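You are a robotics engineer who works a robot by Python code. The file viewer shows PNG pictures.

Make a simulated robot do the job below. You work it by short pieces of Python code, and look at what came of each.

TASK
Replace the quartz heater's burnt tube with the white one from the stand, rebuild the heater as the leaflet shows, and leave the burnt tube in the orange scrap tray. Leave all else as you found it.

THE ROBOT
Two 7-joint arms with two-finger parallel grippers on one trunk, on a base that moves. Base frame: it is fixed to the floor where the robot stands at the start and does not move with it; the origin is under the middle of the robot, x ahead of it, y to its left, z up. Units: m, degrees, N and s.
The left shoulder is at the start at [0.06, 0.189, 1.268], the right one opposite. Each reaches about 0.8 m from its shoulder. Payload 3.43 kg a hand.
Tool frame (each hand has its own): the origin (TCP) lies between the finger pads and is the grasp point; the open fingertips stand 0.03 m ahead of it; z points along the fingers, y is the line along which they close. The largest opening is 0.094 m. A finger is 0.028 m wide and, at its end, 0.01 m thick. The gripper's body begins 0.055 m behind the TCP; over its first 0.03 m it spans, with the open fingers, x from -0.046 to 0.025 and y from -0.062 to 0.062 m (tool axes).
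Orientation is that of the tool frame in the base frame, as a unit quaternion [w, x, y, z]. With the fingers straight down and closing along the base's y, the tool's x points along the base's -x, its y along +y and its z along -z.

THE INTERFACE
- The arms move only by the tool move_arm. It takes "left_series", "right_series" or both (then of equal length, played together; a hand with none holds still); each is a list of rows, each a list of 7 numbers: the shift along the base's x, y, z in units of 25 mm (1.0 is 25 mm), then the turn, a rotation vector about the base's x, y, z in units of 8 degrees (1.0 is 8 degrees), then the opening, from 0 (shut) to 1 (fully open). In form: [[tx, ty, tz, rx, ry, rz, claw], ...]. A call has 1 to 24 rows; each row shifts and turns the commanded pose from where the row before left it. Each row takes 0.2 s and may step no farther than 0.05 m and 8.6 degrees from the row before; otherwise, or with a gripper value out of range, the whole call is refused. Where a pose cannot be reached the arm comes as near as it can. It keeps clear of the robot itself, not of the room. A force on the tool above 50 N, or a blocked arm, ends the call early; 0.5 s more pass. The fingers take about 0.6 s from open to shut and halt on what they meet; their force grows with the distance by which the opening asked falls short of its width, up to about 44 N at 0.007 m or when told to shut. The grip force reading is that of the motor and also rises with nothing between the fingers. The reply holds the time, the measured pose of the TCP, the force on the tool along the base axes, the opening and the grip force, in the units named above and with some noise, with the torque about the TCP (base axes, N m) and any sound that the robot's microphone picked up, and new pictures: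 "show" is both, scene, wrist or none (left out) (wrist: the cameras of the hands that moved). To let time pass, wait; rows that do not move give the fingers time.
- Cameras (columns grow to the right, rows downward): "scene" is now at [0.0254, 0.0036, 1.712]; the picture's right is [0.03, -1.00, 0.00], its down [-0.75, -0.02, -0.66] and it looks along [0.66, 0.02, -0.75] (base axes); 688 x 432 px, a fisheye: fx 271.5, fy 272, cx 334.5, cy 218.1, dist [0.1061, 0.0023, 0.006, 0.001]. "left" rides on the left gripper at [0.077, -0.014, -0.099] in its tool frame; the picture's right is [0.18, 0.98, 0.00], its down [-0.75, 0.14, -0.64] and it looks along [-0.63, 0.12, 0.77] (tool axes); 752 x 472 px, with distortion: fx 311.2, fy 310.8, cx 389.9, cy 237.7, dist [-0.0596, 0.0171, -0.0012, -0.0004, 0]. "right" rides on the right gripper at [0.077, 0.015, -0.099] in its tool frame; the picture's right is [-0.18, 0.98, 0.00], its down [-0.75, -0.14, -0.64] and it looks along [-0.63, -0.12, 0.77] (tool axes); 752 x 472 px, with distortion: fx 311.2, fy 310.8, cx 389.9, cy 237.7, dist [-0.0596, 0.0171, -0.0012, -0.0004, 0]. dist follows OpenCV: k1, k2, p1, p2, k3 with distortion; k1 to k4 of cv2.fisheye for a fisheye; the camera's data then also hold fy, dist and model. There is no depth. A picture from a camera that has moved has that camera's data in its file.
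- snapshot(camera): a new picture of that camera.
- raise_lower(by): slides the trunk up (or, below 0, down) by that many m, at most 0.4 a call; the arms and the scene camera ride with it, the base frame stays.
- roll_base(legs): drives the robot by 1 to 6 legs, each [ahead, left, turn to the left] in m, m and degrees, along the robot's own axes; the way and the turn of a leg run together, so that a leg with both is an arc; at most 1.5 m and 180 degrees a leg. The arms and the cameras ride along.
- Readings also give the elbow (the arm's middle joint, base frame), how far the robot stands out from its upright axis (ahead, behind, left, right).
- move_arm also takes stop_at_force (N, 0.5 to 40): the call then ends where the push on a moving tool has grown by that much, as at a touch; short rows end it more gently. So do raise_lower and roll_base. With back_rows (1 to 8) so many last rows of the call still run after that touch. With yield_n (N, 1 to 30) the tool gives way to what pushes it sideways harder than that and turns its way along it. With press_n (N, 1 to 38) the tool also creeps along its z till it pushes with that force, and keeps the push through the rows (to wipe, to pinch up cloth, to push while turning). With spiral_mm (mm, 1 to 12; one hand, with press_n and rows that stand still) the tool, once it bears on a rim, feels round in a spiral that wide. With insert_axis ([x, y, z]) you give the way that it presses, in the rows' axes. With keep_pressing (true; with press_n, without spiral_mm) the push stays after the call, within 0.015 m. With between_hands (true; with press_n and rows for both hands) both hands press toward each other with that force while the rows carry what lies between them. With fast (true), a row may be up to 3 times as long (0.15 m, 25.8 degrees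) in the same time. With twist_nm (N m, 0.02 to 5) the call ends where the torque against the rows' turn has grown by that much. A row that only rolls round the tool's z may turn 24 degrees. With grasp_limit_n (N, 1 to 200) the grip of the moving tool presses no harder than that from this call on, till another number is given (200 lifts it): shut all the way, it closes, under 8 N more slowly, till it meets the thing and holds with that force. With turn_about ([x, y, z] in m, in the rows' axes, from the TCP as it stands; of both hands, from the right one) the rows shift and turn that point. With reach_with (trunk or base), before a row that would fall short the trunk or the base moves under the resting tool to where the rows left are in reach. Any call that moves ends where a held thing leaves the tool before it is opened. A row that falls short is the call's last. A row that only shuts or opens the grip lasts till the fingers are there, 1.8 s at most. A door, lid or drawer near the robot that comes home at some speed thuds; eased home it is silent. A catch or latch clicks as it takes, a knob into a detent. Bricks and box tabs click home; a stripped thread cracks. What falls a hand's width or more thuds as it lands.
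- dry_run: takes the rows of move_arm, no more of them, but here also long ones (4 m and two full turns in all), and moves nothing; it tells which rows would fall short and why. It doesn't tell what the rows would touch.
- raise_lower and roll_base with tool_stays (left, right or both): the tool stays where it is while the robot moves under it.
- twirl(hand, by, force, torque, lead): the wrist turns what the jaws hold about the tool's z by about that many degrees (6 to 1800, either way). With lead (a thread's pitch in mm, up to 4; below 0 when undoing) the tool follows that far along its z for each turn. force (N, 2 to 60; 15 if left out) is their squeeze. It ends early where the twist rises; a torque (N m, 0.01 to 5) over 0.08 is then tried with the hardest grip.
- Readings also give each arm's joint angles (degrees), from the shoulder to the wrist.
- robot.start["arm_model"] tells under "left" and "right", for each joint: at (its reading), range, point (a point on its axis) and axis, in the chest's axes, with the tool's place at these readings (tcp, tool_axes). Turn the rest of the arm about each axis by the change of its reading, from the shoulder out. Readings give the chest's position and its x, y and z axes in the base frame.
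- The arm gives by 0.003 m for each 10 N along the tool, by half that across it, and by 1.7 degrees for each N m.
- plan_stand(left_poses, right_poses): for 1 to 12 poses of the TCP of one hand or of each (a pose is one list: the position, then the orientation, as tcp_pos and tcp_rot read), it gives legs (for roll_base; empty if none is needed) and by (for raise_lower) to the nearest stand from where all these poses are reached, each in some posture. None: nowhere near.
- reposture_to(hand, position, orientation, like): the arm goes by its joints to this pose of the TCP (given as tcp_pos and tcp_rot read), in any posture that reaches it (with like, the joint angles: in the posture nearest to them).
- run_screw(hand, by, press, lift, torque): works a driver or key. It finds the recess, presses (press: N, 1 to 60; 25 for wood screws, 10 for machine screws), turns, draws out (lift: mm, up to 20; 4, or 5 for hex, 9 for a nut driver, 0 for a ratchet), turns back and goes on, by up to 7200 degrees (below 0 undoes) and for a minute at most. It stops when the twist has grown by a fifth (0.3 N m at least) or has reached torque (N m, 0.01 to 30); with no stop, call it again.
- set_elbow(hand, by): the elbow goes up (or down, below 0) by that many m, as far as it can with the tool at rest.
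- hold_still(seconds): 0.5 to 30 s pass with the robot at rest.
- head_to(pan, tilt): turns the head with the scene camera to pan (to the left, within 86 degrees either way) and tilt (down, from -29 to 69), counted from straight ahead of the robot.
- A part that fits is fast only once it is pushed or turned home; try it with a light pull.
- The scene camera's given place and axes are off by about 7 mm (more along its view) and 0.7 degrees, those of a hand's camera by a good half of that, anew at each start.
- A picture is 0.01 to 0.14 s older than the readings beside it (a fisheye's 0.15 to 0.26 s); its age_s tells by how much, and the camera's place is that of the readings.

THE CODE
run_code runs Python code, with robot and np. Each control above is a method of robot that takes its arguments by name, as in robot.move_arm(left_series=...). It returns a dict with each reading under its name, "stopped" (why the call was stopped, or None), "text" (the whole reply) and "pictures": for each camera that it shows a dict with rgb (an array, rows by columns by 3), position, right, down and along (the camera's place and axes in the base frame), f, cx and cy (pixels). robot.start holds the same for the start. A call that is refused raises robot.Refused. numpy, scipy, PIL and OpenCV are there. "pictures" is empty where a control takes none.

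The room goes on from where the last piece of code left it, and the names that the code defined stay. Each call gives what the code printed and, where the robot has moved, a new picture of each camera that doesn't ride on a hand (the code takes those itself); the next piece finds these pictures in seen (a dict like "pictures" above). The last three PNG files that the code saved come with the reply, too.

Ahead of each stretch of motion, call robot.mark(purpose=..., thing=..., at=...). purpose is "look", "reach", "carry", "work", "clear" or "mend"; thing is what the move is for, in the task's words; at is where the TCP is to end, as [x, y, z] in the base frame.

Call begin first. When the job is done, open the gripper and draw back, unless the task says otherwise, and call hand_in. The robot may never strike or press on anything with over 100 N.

Request:
begin()

```text
The code runs in /workdir/runs/start0.
clock: 0.0
left_tcp_pos: [0.3944, 0.3027, 1.2]
left_tcp_rot: [-0.001, 0.0, 1.0, 0.0]
left_ft_force: [-0.1, -0.2, -0.7]
left_wrist_torque: [0.01, -0.01, 0.03]
left_gripper_width: 0.0939
left_grasp_force: 0.1
left_joint angles: [18.9, 14.8, 5.1, 111.6, 0.0, 48.5, -18.9]
left_elbow: [0.1807, 0.2301, 1.5575]
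right_tcp_pos: [0.3376, -0.0909, 1.2498]
right_tcp_rot: [-0.001, -0.001, 1.0, 0.0]
right_ft_force: [1.0, 0.1, 0.3]
right_wrist_torque: [0.0, 0.01, 0.02]
right_gripper_width: 0.0941
right_grasp_force: 0.1
right_joint angles: [-19.2, 2.8, 0.6, 121.7, 0.0, 55.0, 19.2]
right_elbow: [0.1082, -0.1714, 1.5822]
trunk travel left (down, up): [-0.84, 0.15]
robot x, y, heading: [-0.0003, 0.0004, 0.3]
stands out: [0.445, 0.23, 0.366, 0.272]
chest position: [0.0009, 0.0009, 1.268]
chest axes: [[1.0, 0.0, -0.001], [0.0, 1.0, -0.0005], [0.001, 0.0005, 1.0]]
head pan, tilt: [1.9, 48.6]
at 0 s; pictures: scene
```

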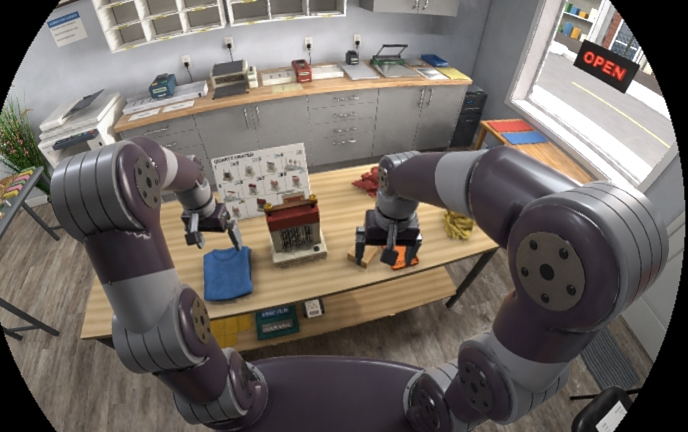

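```python
from PIL import Image
import cv2, json
print(robot.start.keys())
print(robot.start['arm_model'])
def sv(p,name,crop=None,s=1):
    im=Image.fromarray(p['rgb'] if isinstance(p,dict) else p)
    if crop: im=im.crop(crop)
    if s!=1: im=im.resize((int(im.width*s),int(im.height*s)),Image.LANCZOS)
    im.save(name)
sc=robot.snapshot(camera='scene'); 
print(sc.keys())
P0=sc['pictures']['scene']
print({k:v for k,v in P0.items() if k!='rgb'})
L0=robot.snapshot(camera='left')['pictures']['left']
R0=robot.snapshot(camera='right')['pictures']['right']
sv(P0,'a.png',(190,130,490,310),4)
sv(L0,'b.png',s=1.5);sv(R0,'c.png',s=1.5)
```

```text
dict_keys(['stopped', 'text', 'clock', 'left_tcp_pos', 'left_tcp_rot', 'left_ft_force', 'left_wrist_torque', 'left_gripper_width', 'left_grasp_force', 'left_joint angles', 'left_elbow', 'right_tcp_pos', 'right_tcp_rot', 'right_ft_force', 'right_wrist_torque', 'right_gripper_width', 'right_grasp_force', 'right_joint angles', 'right_elbow', 'trunk travel left (down, up)', 'robot x, y, heading', 'stands out', 'chest position', 'chest axes', 'head pan, tilt', 'pictures', 'arm_model'])
{'left': {'at': [18.92, 14.77, 5.08, 111.62, -0.01, 48.53, -18.91], 'range': [[-129.0, 129.0], [-18.0, 155.0], [-26.0, 95.0], [2.0, 147.0], [-164.0, 164.0], [-115.0, 55.0], [-172.0, 172.0]], 'point': [[0.0588, 0.1882, -0.0994], [0.0587, 0.1882, 0.0006], [0.0969, 0.2012, 0.1541], [0.1786, 0.2292, 0.2918], [0.2617, 0.2577, 0.2605], [0.3922, 0.3024, 0.1389], [0.3922, 0.3025, 0.0689]], 'axis': [[-0.001, -0.0005, 1.0], [-0.3242, 0.946, 0.0002], [-0.3242, 0.946, 0.0002], [-0.3242, 0.946, 0.0002], [-0.7095, -0.2433, 0.6614], [-0.3242, 0.946, 0.0002], [-0.001, -0.0006, 1.0]], 'slides': [False, False, False, False, False, False, False], 'tcp': [0.3924, 0.3026, -0.0661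], 'tool_axes': [[-1.0, 0.0, -0.001], [0.0, 1.0, 0.0006], [0.001, 0.0006, -1.0]]}, 'right': {'at': [-19.22, 2.76, 0.58, 121.65, 0.0, 55.0, 19.21], 'range': [[-129.0, 129.0], [-18.0, 155.0], [-26.0, 95.0], [2.0, 147.0], [-164.0, 164.0], [-115.0, 55.0], [-172.0, 172.0]], 'point': [[0.0588, -0.1894, -0.0996], [0.0587, -0.1895, 0.0004], [0.0658, -0.187, 0.1589], [0.107, -0.1727, 0.3155], [0.1928, -0.1428, 0.2944], [0.3352, -0.0931, 0.1891], [0.3353, -0.0931, 0.1191]], 'axis': [[0.001, 0.0005, -1.0], [-0.3291, 0.9443, 0.0002], [-0.3291, 0.9443, 0.0002], [-0.3291, 0.9443, 0.0002], [0.7742, 0.27, -0.5725], [-0.3292, 0.9443, 0.0001], [0.0011, 0.0005, -1.0]], 'slides': [False, False, False, False, False, False, False], 'tcp': [0.3354, -0.093, -0.0159], 'tool_axes': [[-1.0, -0.0001, -0.0011], [-0.0001, 1.0, 0.0005], [0.0011, 0.0005, -1.0]]}}
dict_keys(['stopped', 'text', 'taken', 'pictures'])
{'position': array([0.0254, 0.0036, 1.712 ]), 'right': array([ 3.270e-02, -9.995e-01,  5.000e-04]), 'down': array([-0.7499, -0.0249, -0.661 ]), 'along': array([ 0.6607,  0.0213, -0.7504]), 'f': 271.5, 'cx': 334.5, 'cy': 218.1, 'fy': 272.0, 'dist': array([0.1061, 0.0023, 0.006 , 0.001 ]), 'model': 'fisheye', 'age_s': 0.169}
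at 0 s; pictures: a.png, b.png, c.png
```

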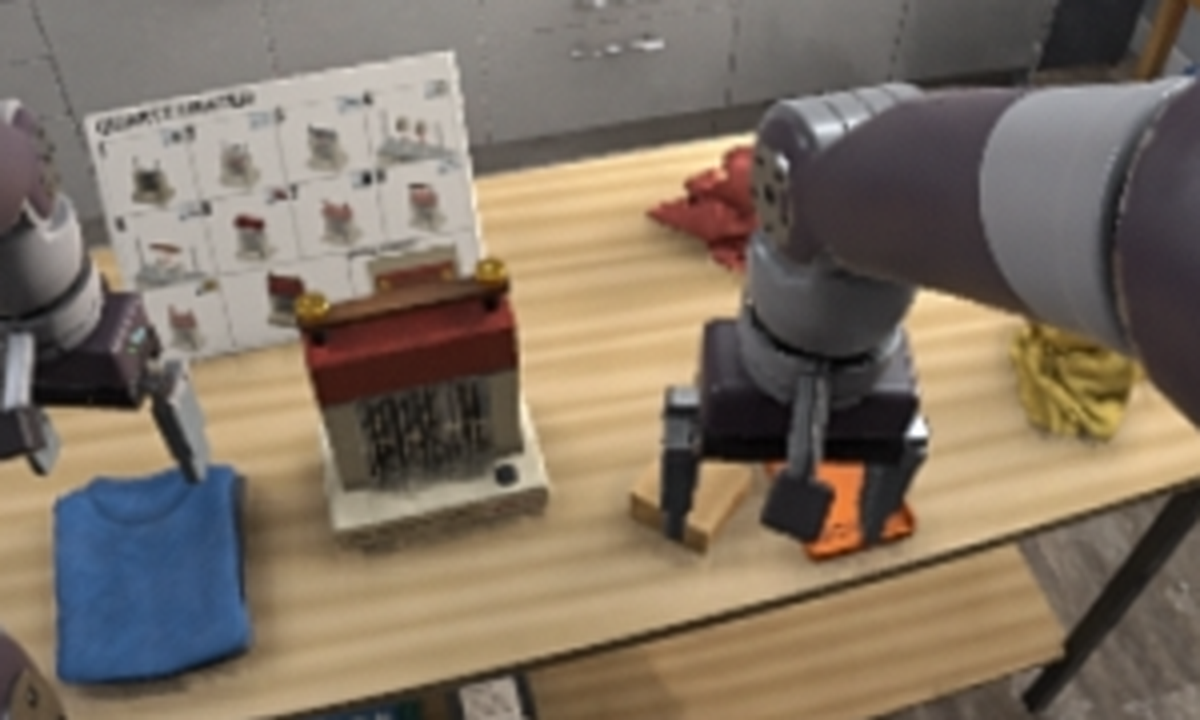

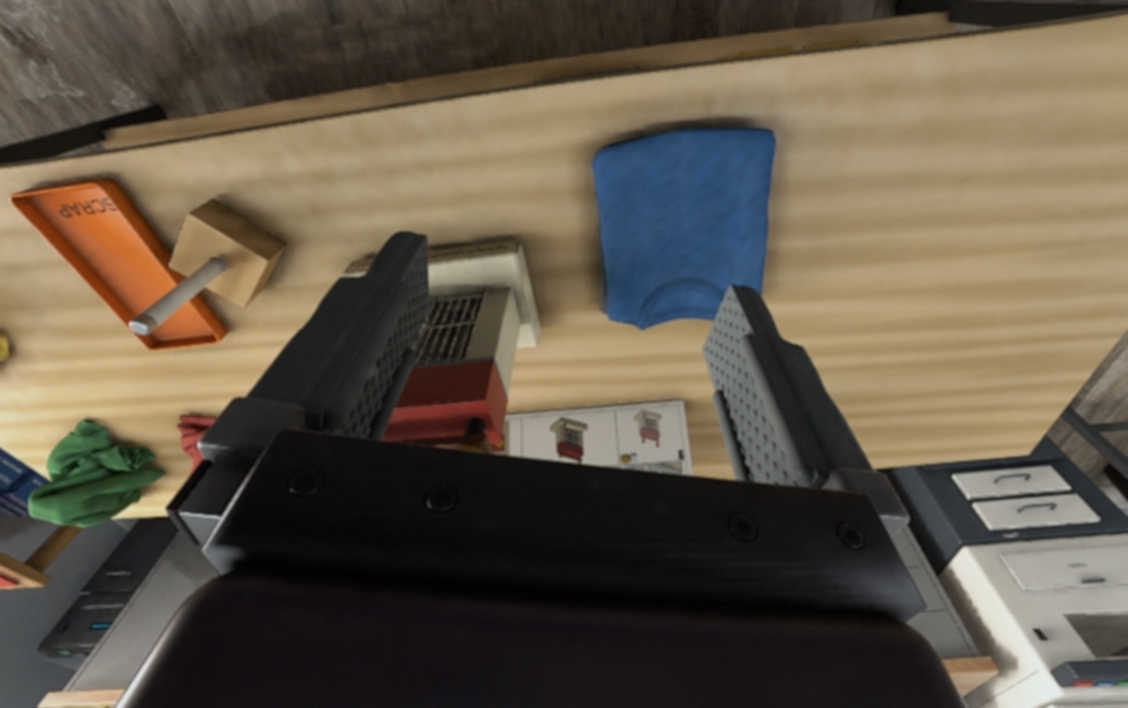

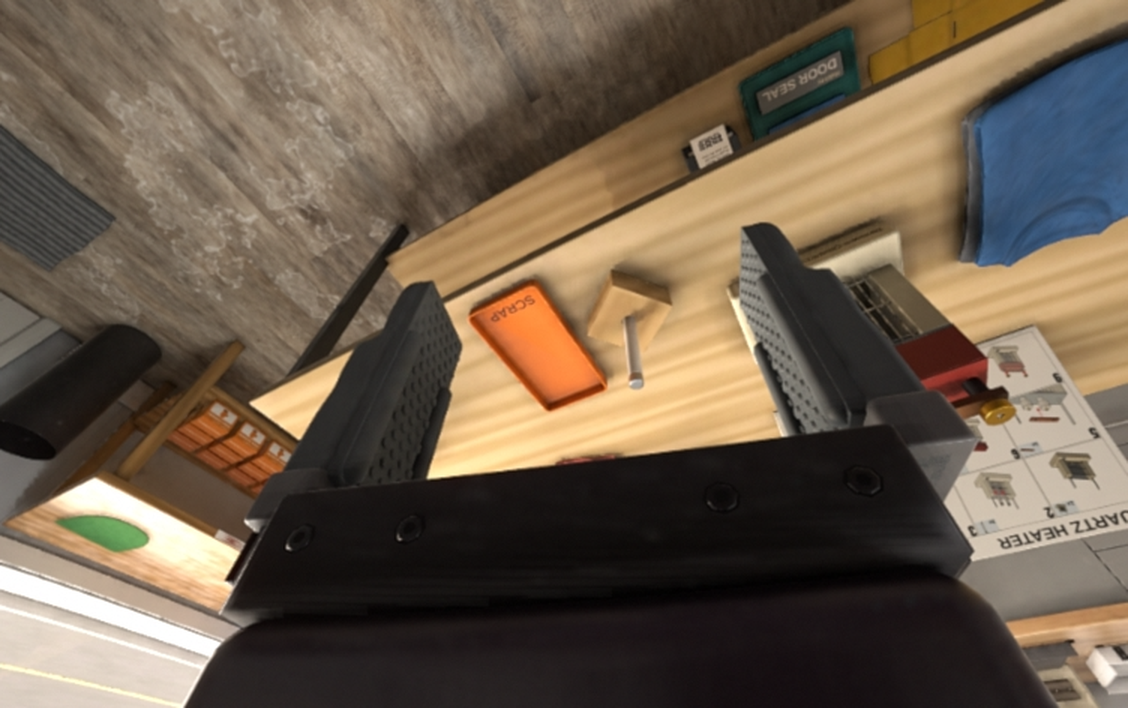

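```python
from scipy.spatial.transform import Rotation as Rot
print({k:v for k,v in L0.items() if k!='rgb'})
def ray(p,u,v):
    K=np.array([[p['f'],0,p['cx']],[0,p.get('fy',p['f']),p['cy']],[0,0,1.]])
    pt=np.array([[[u,v]]],float)
    if p.get('model')=='fisheye':
        x=cv2.fisheye.undistortPoints(pt,K,np.array(p['dist'],float).reshape(4,1))[0,0]
    else:
        x=cv2.undistortPointsIter(pt,K,np.array(p['dist'],float),None,None,(3,50,1e-9))[0,0]
    d=x[0]*np.array(p['right'])+x[1]*np.array(p['down'])+np.array(p['along'])
    return np.array(p['position']),d/np.linalg.norm(d)
def proj(p,X):
    X=np.atleast_2d(np.array(X,float))
    K=np.array([[p['f'],0,p['cx']],[0,p.get('fy',p['f']),p['cy']],[0,0,1.]])
    c=(X-p['position'])@np.array([p['right'],p['down'],p['along']]).T
    if p.get('model')=='fisheye':
        return cv2.fisheye.projectPoints(c.reshape(-1,1,3),np.zeros(3),np.zeros(3),K,np.array(p['dist'],float).reshape(4,1))[0].reshape(-1,2)
    return cv2.projectPoints(c,np.zeros(3),np.zeros(3),K,np.array(p['dist'],float))[0].reshape(-1,2)
def onz(p,u,v,z):
    o,d=ray(p,u,v); return o+d*(z-o[2])/d[2]
def tri(*obs):
    A=np.zeros((3,3));b=np.zeros(3);rs=[]
    for p,u,v in obs:
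        o,d=ray(p,u,v);M=np.eye(3)-np.outer(d,d);A+=M;b+=M@o;rs.append((o,M))
    X=np.linalg.solve(A,b)
    return X.round(4),[round(float(np.linalg.norm(M@(X-o))),4) for o,M in rs]
np.set_printoptions(precision=4,suppress=True)
print('tube top',tri((L0,141/1.5,327/1.5),(R0,636/1.5,383/1.5)))
print('tube bottom',tri((L0,219/1.5,263/1.5),(R0,629/1.5,319/1.5)))
print('tray c',tri((L0,12/1.5,196/1.5),(R0,470/1.5,317/1.5),(P0,190+914/4,130+522/4)))
print('tray c',tri((L0,110/1.5,180/1.5),(R0,535/1.5,281/1.5),(P0,190+808/4,130+552/4)))
print('tray c',tri((L0,227/1.5,336/1.5),(R0,607/1.5,386/1.5)))
print('tray c',tri((L0,150/1.5,348/1.5),(R0,549/1.5,409/1.5)))
print('base FL',tri((L0,519/1.5,250/1.5),(R0,899/1.5,233/1.5),(P0,190+333/4,130+532/4)))
print('nutL',tri((R0,997/1.5,412/1.5),(P0,190+313/4,130+307/4)))
print('leaflet BL',tri((L0,684/1.5,401/1.5),(R0,1035/1.5,325/1.5)))
print('leaflet TR',ray(P0,190+452/4,130+52/4))
print('shirt',tri((L0,597/1.5,152/1.5),(R0,965/1.5,118/1.5),(P0,190+250/4,130+645/4)))
sv(np.rot90(R0['rgb'],2).copy(),'a.png',(0,80,260,340),4)
sv(np.rot90(L0['rgb'],2).copy(),'b.png',(260,130,560,340),4)
```

```text
{'position': array([0.3177, 0.2899, 1.2984]), 'right': array([-0.1843,  0.9829,  0.0019]), 'down': array([0.7537, 0.14  , 0.6422]), 'along': array([ 0.6308,  0.1198, -0.7666]), 'f': 311.2, 'cx': 389.9, 'cy': 237.7, 'fy': 310.8, 'dist': array([-0.0596,  0.0171, -0.0012, -0.0004,  0.    ]), 'model': 'radial', 'age_s': 0.044}
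tube top (array([ 0.6526, -0.0895,  0.9416]), [0.0014, 0.0014])
tube bottom (array([ 0.6509, -0.0885,  0.8131]), [0.0026, 0.0026])
tray c (array([ 0.62  , -0.3197,  0.7889]), [0.0016, 0.0015, 0.001])
tray c (array([ 0.5861, -0.2099,  0.7789]), [0.0004, 0.0031, 0.0028])
tray c (array([ 0.8028, -0.1427,  0.7787]), [0.0005, 0.0005])
tray c (array([ 0.8277, -0.2479,  0.7949]), [0.0027, 0.0027])
base FL (array([0.5755, 0.262 , 0.8137]), [0.0011, 0.0015, 0.0012])
nutL (array([0.6427, 0.2475, 1.0589]), [0.001, 0.001])
leaflet BL (array([0.7991, 0.5396, 0.7831]), [0.0028, 0.0028])
leaflet TR (array([0.0254, 0.0036, 1.712 ]), array([ 0.8302,  0.1403, -0.5395]))
shirt (array([0.4628, 0.3307, 0.7783]), [0.0008, 0.0022, 0.0026])
at 0 s; pictures: a.png, b.png
```

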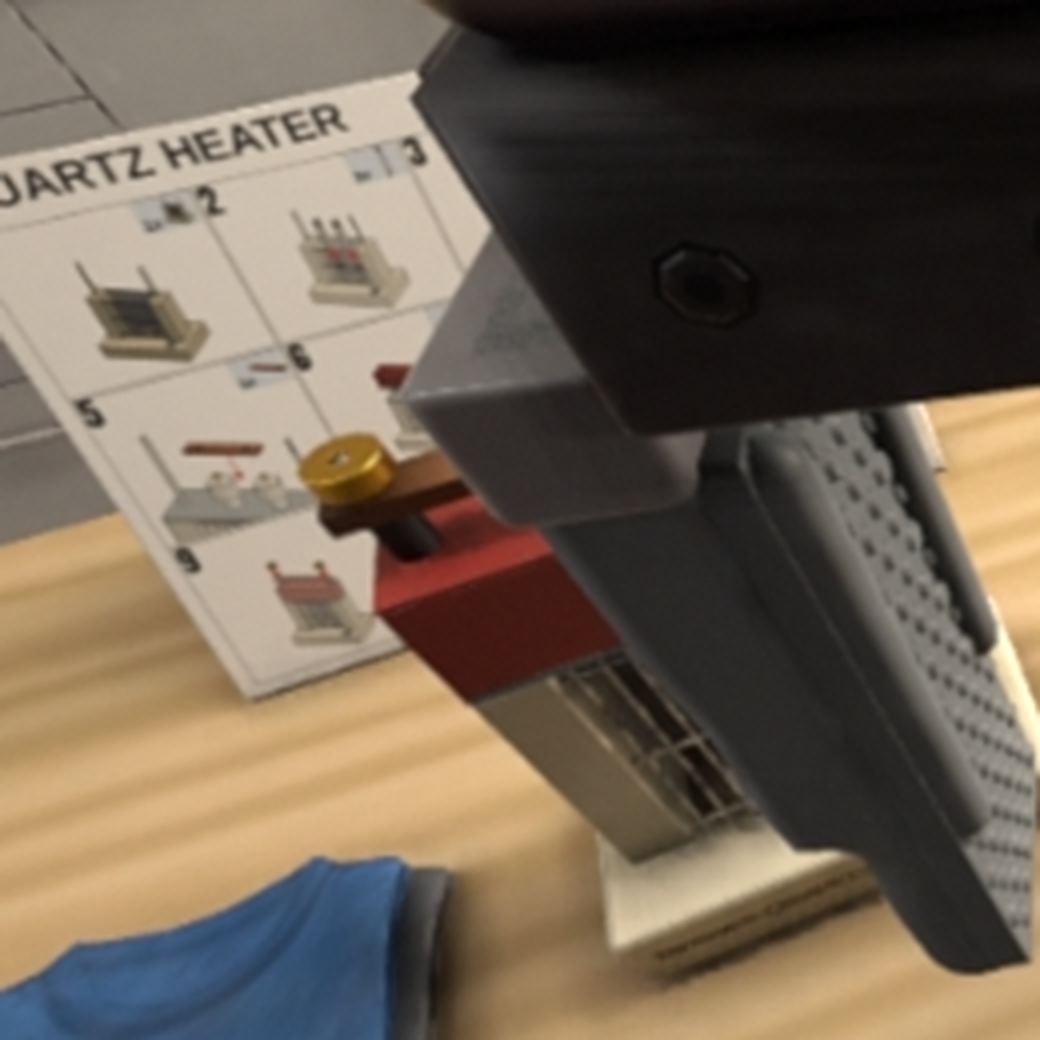

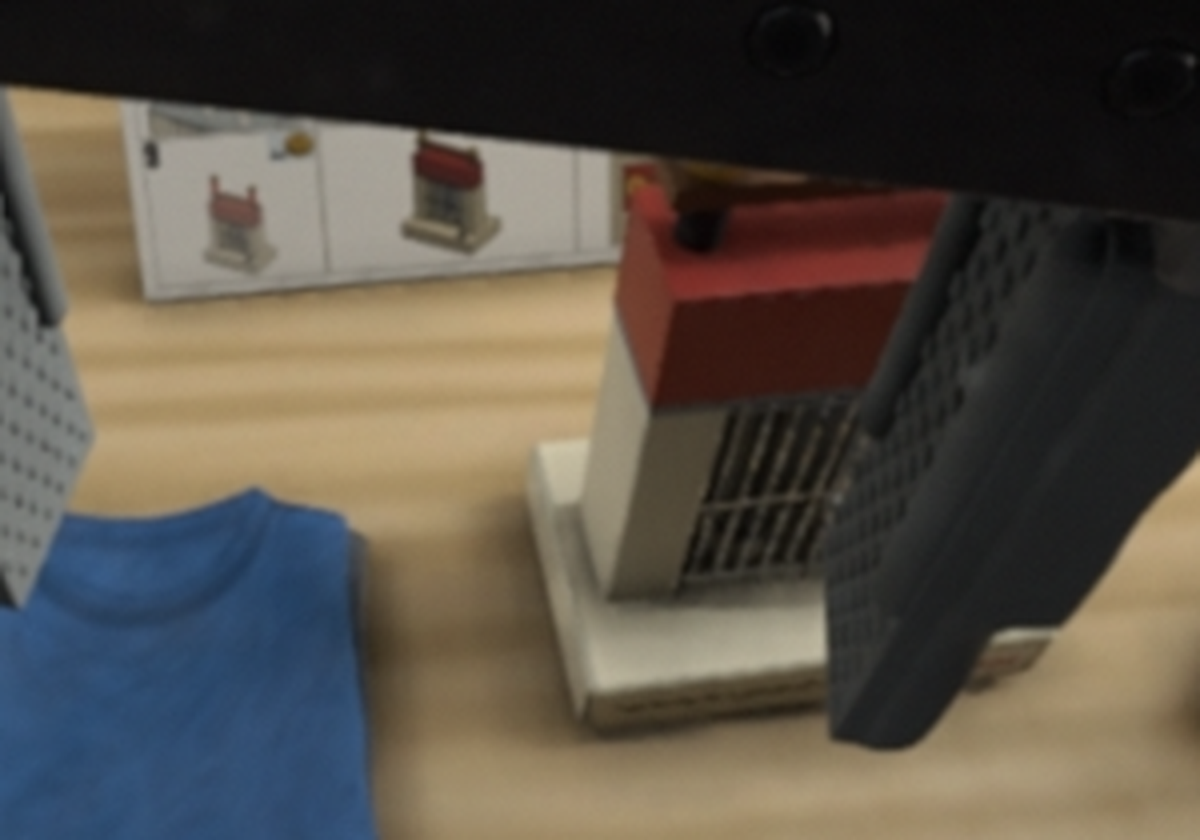

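```python
S=lambda x,y:(190+x/4,130+y/4)
for n,(u,v) in dict(e1=S(300,712),e2=S(700,622),e3=S(1190,487),b1=S(600,165),b2=S(750,135)).items(): print(n,onz(P0,u,v,0.772))
for n,(u,v) in dict(e1=(200,130),e2=(500,88),e3=(900,42)).items(): print('L',n,onz(L0,u/1.5,v/1.5,0.772))
for n,(u,v) in dict(e1=(450,298),e2=(700,178),e3=(1000,25)).items(): print('R',n,onz(R0,u/1.5,v/1.5,0.772))
print('FL',onz(P0,*S(333,532),0.8137),'FR',onz(P0,*S(548,485),0.8137))
print('nutL',onz(P0,*S(313,307),1.0589),'nutR',onz(P0,*S(490,270),1.0589))
print('leaf BL',onz(P0,*S(165,362),0.775))
print('leaf bottom',onz(L0,684/1.5,401/1.5,.775),onz(L0,510/1.5,415/1.5,.775))
print('leaf top',onz(P0,*S(85,112),1.1),onz(P0,*S(452,52),1.1))
print('leaf top',tri((P0,*S(250,95)),(R0,1000/1.5,545/1.5)))
sv(P0,'a.png',(0,100,688,432),2)
```

```text
e1 [0.4039 0.2719 0.772 ]
e2 [ 0.5128 -0.0981  0.772 ]
e3 [ 0.6758 -0.6597  0.772 ]
b1 [1.1956 0.0113 0.772 ]
b2 [ 1.2732 -0.2013  0.772 ]
L e1 [ 0.5144 -0.0931  0.772 ]
L e2 [0.4203 0.2235 0.772 ]
L e3 [0.3054 0.5989 0.772 ]
R e1 [ 0.5914 -0.3432  0.772 ]
R e2 [0.4812 0.0241 0.772 ]
R e3 [0.3733 0.3415 0.772 ]
FL [0.575  0.2608 0.8137] FR [0.6393 0.0533 0.8137]
nutL [0.644  0.2474 1.0589] nutR [0.6923 0.101  1.0589]
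leaf BL [0.8192 0.5165 0.775 ]
leaf bottom [0.8106 0.5445 0.775 ] [0.8938 0.2742 0.775 ]
leaf top [0.869  0.5266 1.1   ] [0.9672 0.1627 1.1   ]
leaf top (array([0.9864, 0.3963, 1.0322]), [0.0014, 0.0014])
at 0 s; pictures: a.png
```

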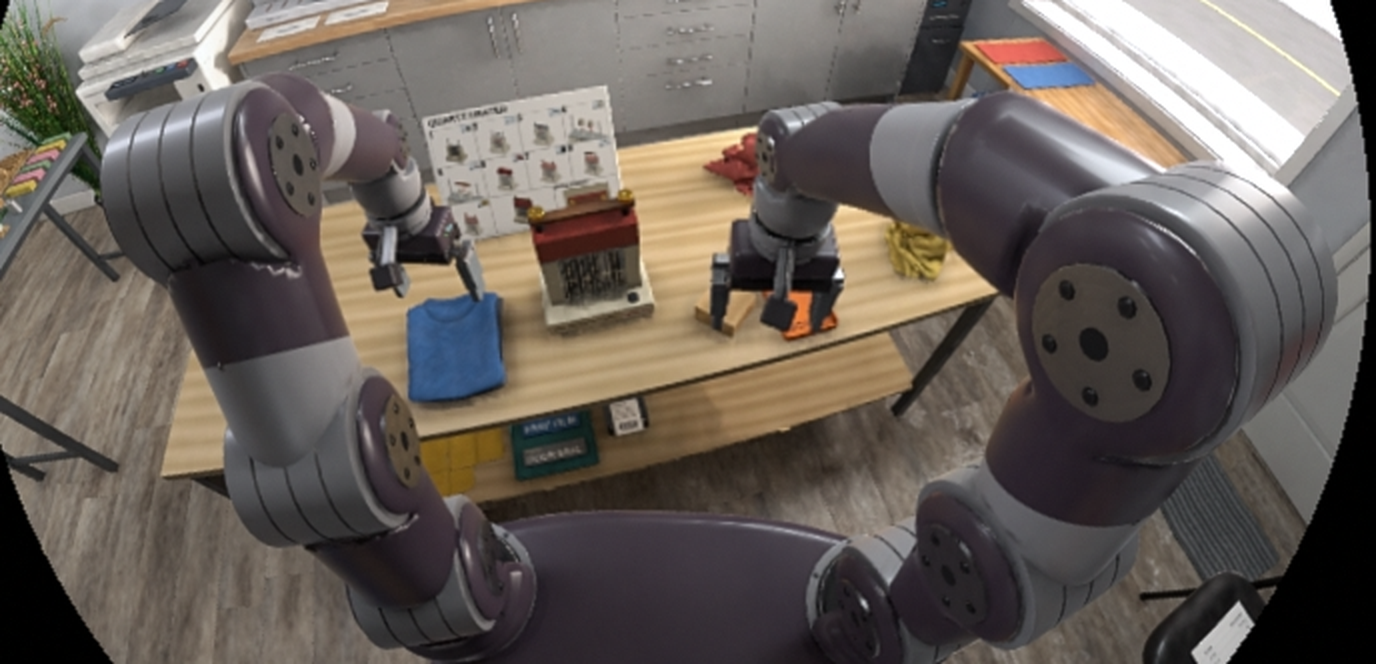

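```python
TH=np.radians(16.9)
N=np.array([np.cos(TH),np.sin(TH),0]);T=np.array([-np.sin(TH),np.cos(TH),0]);Z=np.array([0,0,1.])
def W(n,t,z): return n*N+t*T+z*Z
def ntz(X): X=np.array(X); return np.array([X@N,X@T,X[2]])
print('shelf',ntz(tri((R0,388/1.5,260/1.5),(P0,*S(1065,655)))[0]))
print('foot',ntz(tri((R0,405/1.5,228/1.5),(P0,*S(1035,705)))[0]))
Rdown=Rot.from_quat([0,1,0,0])
def q(R): x=R.as_quat(); return [float(x[3]),float(x[0]),float(x[1]),float(x[2])]
def RQ(qq): return Rot.from_quat([qq[1],qq[2],qq[3],qq[0]])
def ori(yaw=0,pitch=0,roll=0):
    # yaw about vertical relative to table normal; pitch>0: fingers swing forward
    return Rot.from_euler('z',np.degrees(TH)+yaw,degrees=True)*Rot.from_euler('y',-pitch,degrees=True)*Rot.from_euler('x',roll,degrees=True)*Rdown
def pose(n,t,z,R): return [float(v) for v in W(n,t,z)]+q(R)
for nn in (0.69,0.8,0.9,1.0):
    r=robot.plan_stand(left_poses=[pose(nn,0.05,1.12,ori()),pose(nn,-0.03,1.05,ori())],right_poses=[pose(nn,-0.1,1.12,ori()),pose(nn,-0.03,1.05,ori())])
    print(nn,r.get('text'))
```

```text
shelf [ 0.5684 -1.0493  0.0025]
foot [ 0.5708 -1.0893 -0.2677]
0.69 legs: [[0.225, 0.075, 0.0], [0.0, 0.0, 15.0]]
by: 0.0
0.8 legs: [[0.225, 0.075, 0.0], [0.0, 0.0, 15.0]]
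by: 0.1
0.9 legs: None
by: None
1.0 legs: None
by: None
at 0 s; pictures: scene
```

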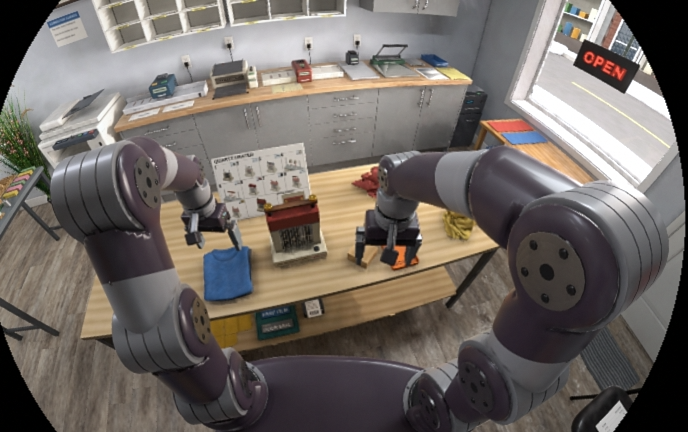

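```python
robot.mark(purpose='reach',thing='quartz heater',at=[0.56,0.06,1.25])
r=robot.roll_base(legs=[[0.218,0.03,16.6]])
print(r['text'])
def snap(c): return robot.snapshot(camera=c)['pictures'][c]
P1=snap('scene');L1=snap('left');R1=snap('right')
def up(p): return np.rot90(p['rgb'],2).copy()
sv(P1,'a.png',s=2);sv(up(L1),'b.png',s=1.6);sv(up(R1),'c.png',s=1.6)
```

```text
clock: 2.4
left_tcp_pos: [0.5009, 0.4657, 1.2005]
left_tcp_rot: [-0.001, -0.146, 0.989, -0.001]
left_ft_force: [-0.2, 0.1, -0.1]
left_wrist_torque: [-0.03, 0.01, 0.0]
left_gripper_width: 0.0939
left_grasp_force: 0.0
left_joint angles: [18.9, 14.7, 5.1, 111.7, 0.0, 48.6, -18.9]
left_elbow: [0.3142, 0.3324, 1.5561]
right_tcp_pos: [0.5614, 0.0712, 1.2508]
right_tcp_rot: [-0.001, -0.145, 0.989, -0.002]
right_ft_force: [0.1, 0.2, 0.1]
right_wrist_torque: [-0.03, -0.04, -0.01]
right_gripper_width: 0.0941
right_grasp_force: 0.1
right_joint angles: [-19.3, 2.7, 0.6, 121.6, 0.0, 55.1, 19.3]
right_elbow: [0.3663, -0.0714, 1.586]
trunk travel left (down, up): [-0.84, 0.15]
robot x, y, heading: [0.2109, 0.0608, 16.9]
stands out: [0.445, 0.248, 0.366, 0.272]
chest position: [0.2112, 0.0631, 1.2674]
chest axes: [[0.9575, 0.2885, -0.0009], [-0.2885, 0.9575, -0.0005], [0.0008, 0.0008, 1.0]]
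head pan, tilt: [1.9, 48.6]
at 2 s; pictures: scene, a.png, b.png, c.png
```

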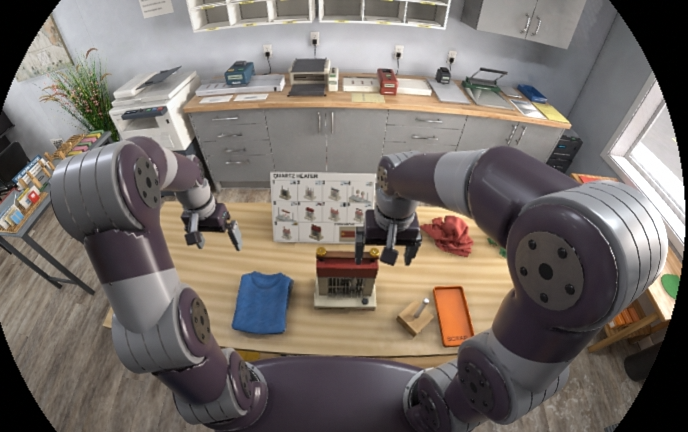

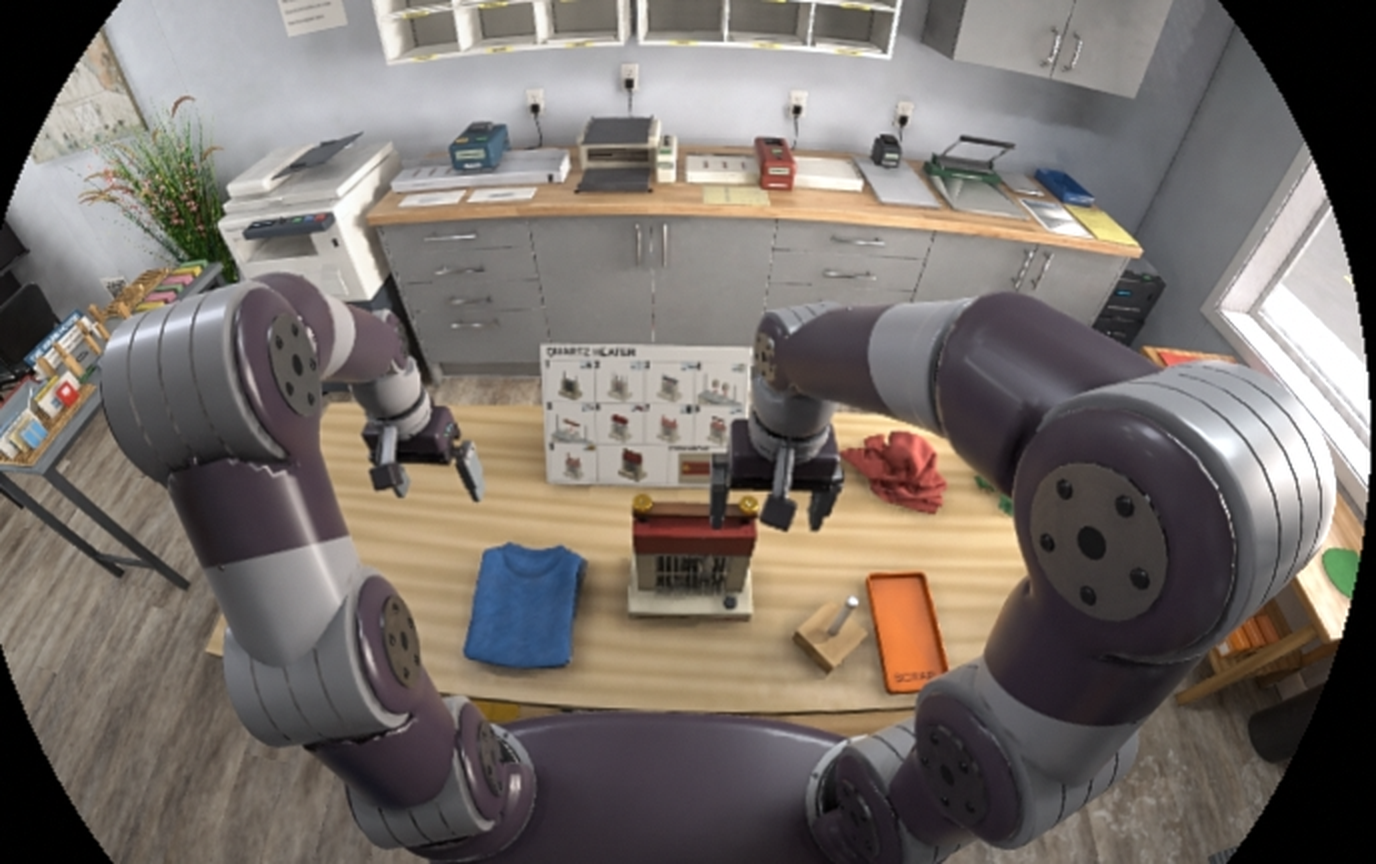

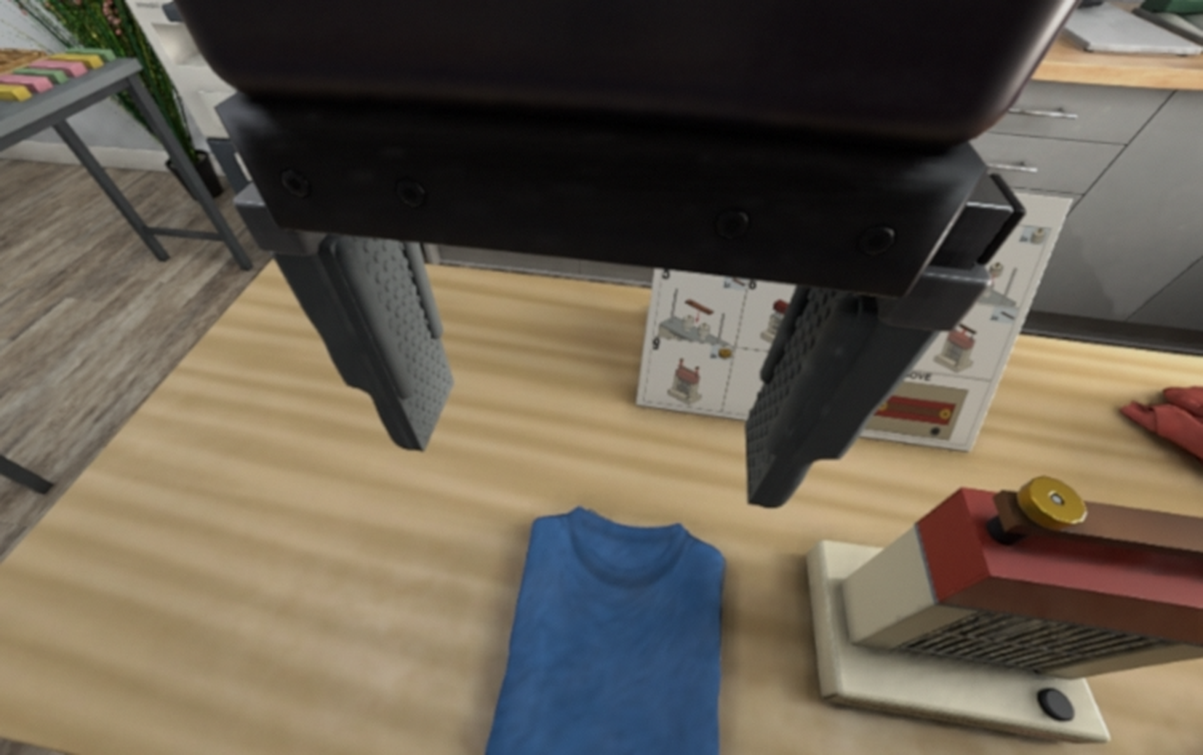

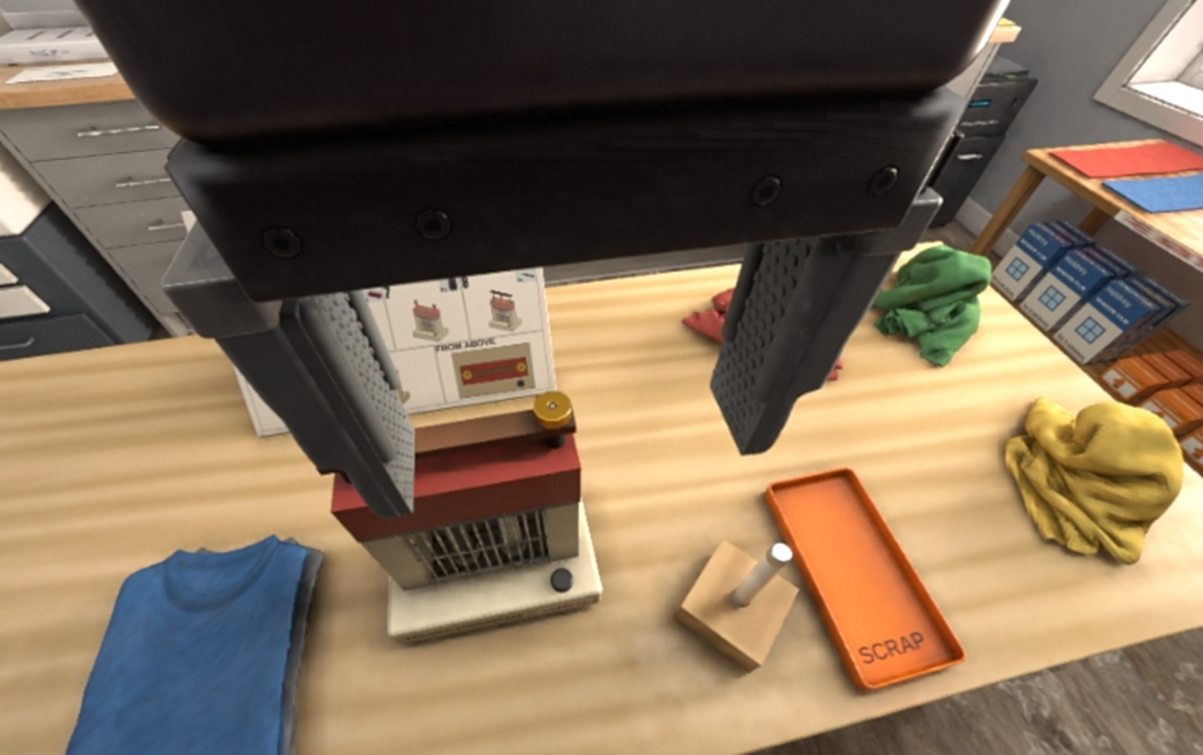

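```python
from scipy.spatial.transform import Slerp
ST={'r':r}
GR={'left':1.0,'right':1.0}
def cur(h):
    s=ST['r']; return np.array(s[h+'_tcp_pos'],float),RQ(s[h+'_tcp_rot'])
def rep(r,hs=('left','right')):
    for h in hs:
        R=RQ(r[h+'_tcp_rot']); e=(Rot.from_euler('z',-TH)*R*Rdown.inv()).as_euler('ZYX',degrees=True)
        print(h,'ntz',ntz(r[h+'_tcp_pos']),'yaw/pitch/roll',np.round([e[0],-e[1],e[2]],1),'F',ntz(r[h+'_ft_force']).round(1),'Tq',ntz(r[h+'_wrist_torque']).round(2),'w',r[h+'_gripper_width'],'g',r[h+'_grasp_force'],'J',r[h+'_joint angles'])
    ex=[l for l in r['text'].split('\n') if not l.startswith(('left_','right_','trunk travel','robot x','stands out','chest','head pan','clock'))]
    print('t',r.get('clock'),'stopped',r['stopped'],'chest z',r['chest position'][2],ex)
def path(h,wps,v=0.04,w=7.0,blend=0.03,start=None,ease=True,n=None):
    # wps: list of (ntz, R or None, opening(m) or None)
    p0,R0_=start if start else cur(h)
    Ps=[p0];Rs=[R0_];Gs=[GR[h]]
    for wp in wps:
        Ps.append(W(*wp[0]));Rs.append(wp[1] if len(wp)>1 and wp[1] is not None else Rs[-1]);Gs.append(min(1,wp[2]/0.094) if len(wp)>2 and wp[2] is not None else Gs[-1])
    c=[0]
    for i in range(1,len(Ps)):
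        vi=wps[i-1][3] if len(wps[i-1])>3 else v
        c.append(c[-1]+max(np.linalg.norm(Ps[i]-Ps[i-1])/vi,np.degrees((Rs[i]*Rs[i-1].inv()).magnitude())/w,1e-3))
    c=np.array(c);Ps=np.array(Ps);sl=Slerp(c,Rot.concatenate(Rs))
    tot=c[-1]
    m=n or int(np.ceil(tot+(1.5 if ease else 0)-1e-6))
    wt=np.ones(m)
    if ease and m>=4: wt[0]=0.55;wt[-1]=0.35;wt[-2]=0.75
    elif ease and m>=2: wt[-1]=0.6
    s=np.r_[0,np.cumsum(wt)]/wt.sum()*tot
    s=np.clip(s,0,tot)
    pp=np.stack([np.interp(s,c,Ps[:,k]) for k in range(3)],1);rr=sl(s);gg=np.interp(s,c,Gs)
    rows=[]
    for i in range(1,m+1):
        rows.append([*map(float,(pp[i]-pp[i-1])/0.025),*map(float,np.degrees((rr[i]*rr[i-1].inv()).as_rotvec())/8),float(np.clip(gg[i],0,1))])
    return rows
def go(h,wps,dry=False,kw={},**k):
    rows=path(h,wps,**k)
    if dry:
        print(len(rows),robot.dry_run(**{h+'_series':rows[:24]})['text']);return
    for i in range(0,len(rows),24):
        r=robot.move_arm(**{h+'_series':rows[i:i+24]},**kw);ST['r']=r
        if r['stopped']: break
    GR[h]=rows[-1][6];rep(r,(h,));return r
def mark(p,t,at): robot.mark(purpose=p,thing=t,at=[float(x) for x in W(*at)])
go('left',[((0.82,0.12,1.17),ori(0,30))],dry=True)
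go('left',[((0.82,0.12,1.17),ori(0,30)),((0.92,0.10,1.12),ori(0,52))],dry=True)
mark('look','leaflet',(0.82,0.12,1.17))
go('left',[((0.82,0.12,1.17),ori(0,30))])
L2=snap('left');sv(up(L2),'a.png',s=2)
```

```text
9 every row is in reach
12 every row is in reach
left ntz [0.8202 0.1199 1.1686] yaw/pitch/roll [-0.  29.9  0.1] F [ 0.5 -0.6  0.1] Tq [-0.    0.03 -0.02] w 0.0939 g 0.1 J [-8.6, 32.5, 7.8, 91.0, -13.7, 19.5, 20.6]
t 5.3 stopped None chest z 1.2674 ["left joints allow a turn about the tool's z of: [190.0, -150.0]"]
at 5 s; pictures: scene, a.png
```

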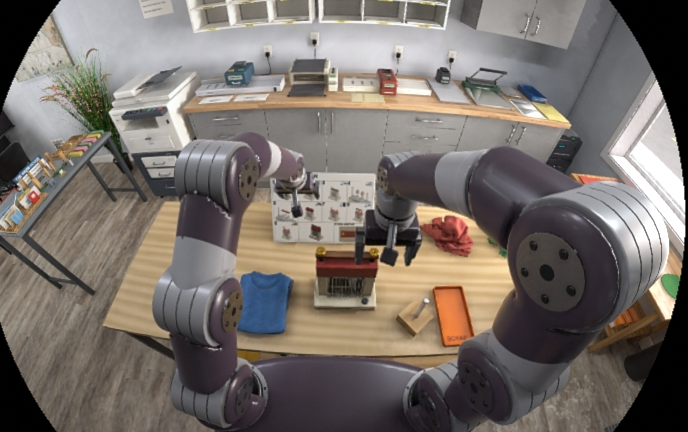

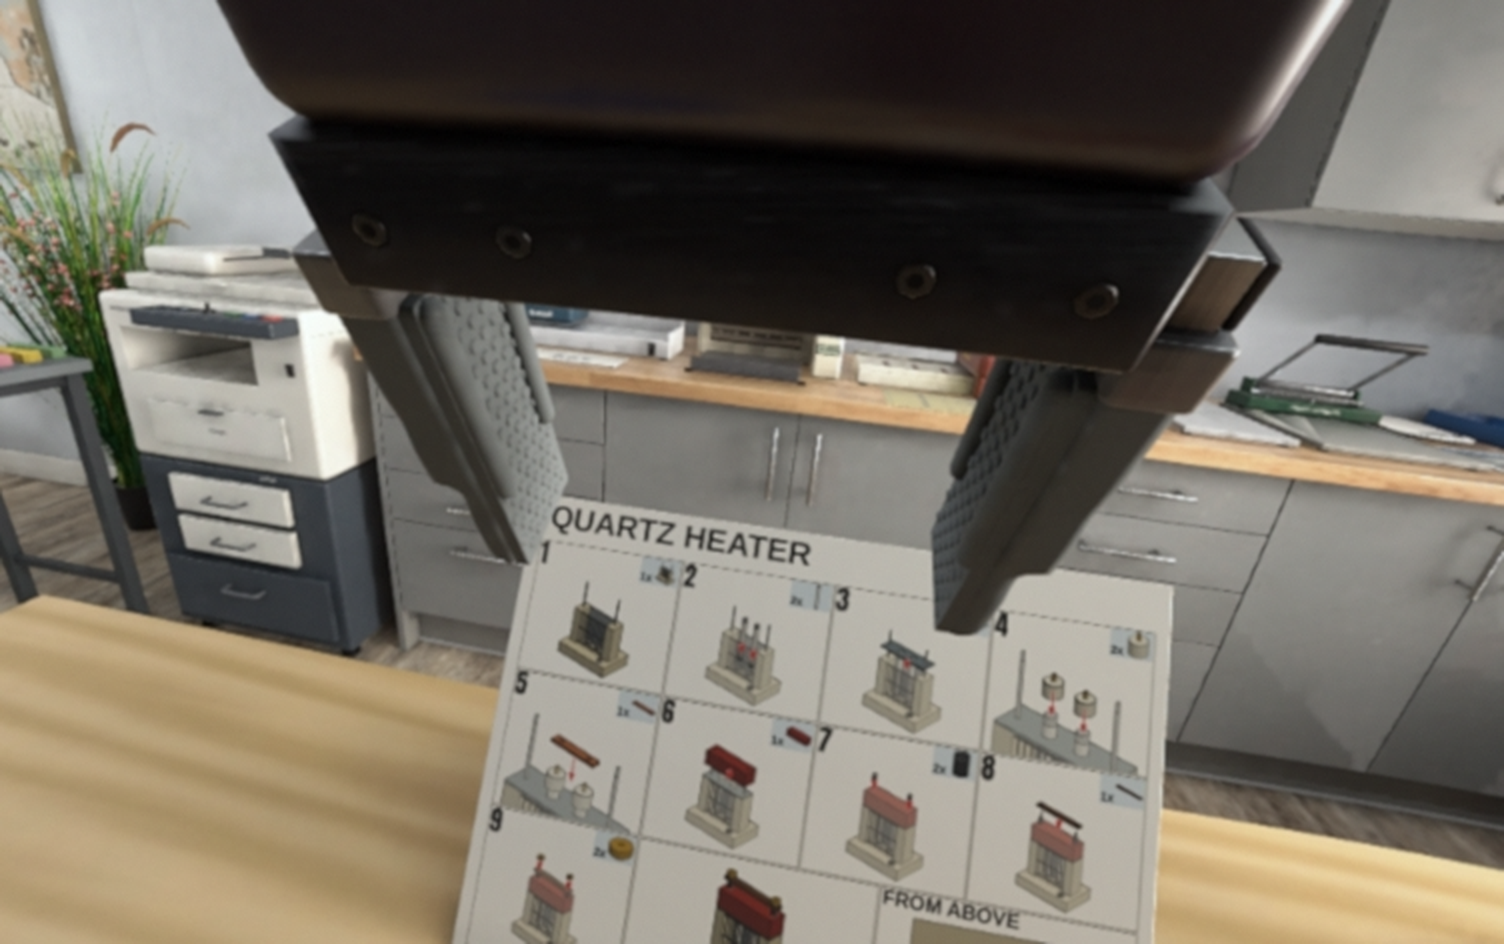

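```python
def snapn(c,n=4):
    ps=[snap(c) for _ in range(n)]
    p=dict(ps[-1]);p['rgb']=np.mean([x['rgb'].astype(float) for x in ps],0).round().astype(np.uint8)
    for k in ('position','right','down','along'): p[k]=np.mean([x[k] for x in ps],0)
    return p
L2=snapn('left',6)
def enh(a,g=1.4,sh=1.0):
    a=a.astype(float);b=cv2.GaussianBlur(a,(0,0),1.2);return np.clip((a+sh*(a-b))*g,0,255).astype(np.uint8)
u=enh(up(L2))
sv(u,'a.png',(240,260,430,420),7);sv(u,'b.png',(400,280,590,470),6);sv(u,'c.png',(225,380,420,472),7)
```

```text
at 5 s; pictures: a.png, b.png, c.png
```

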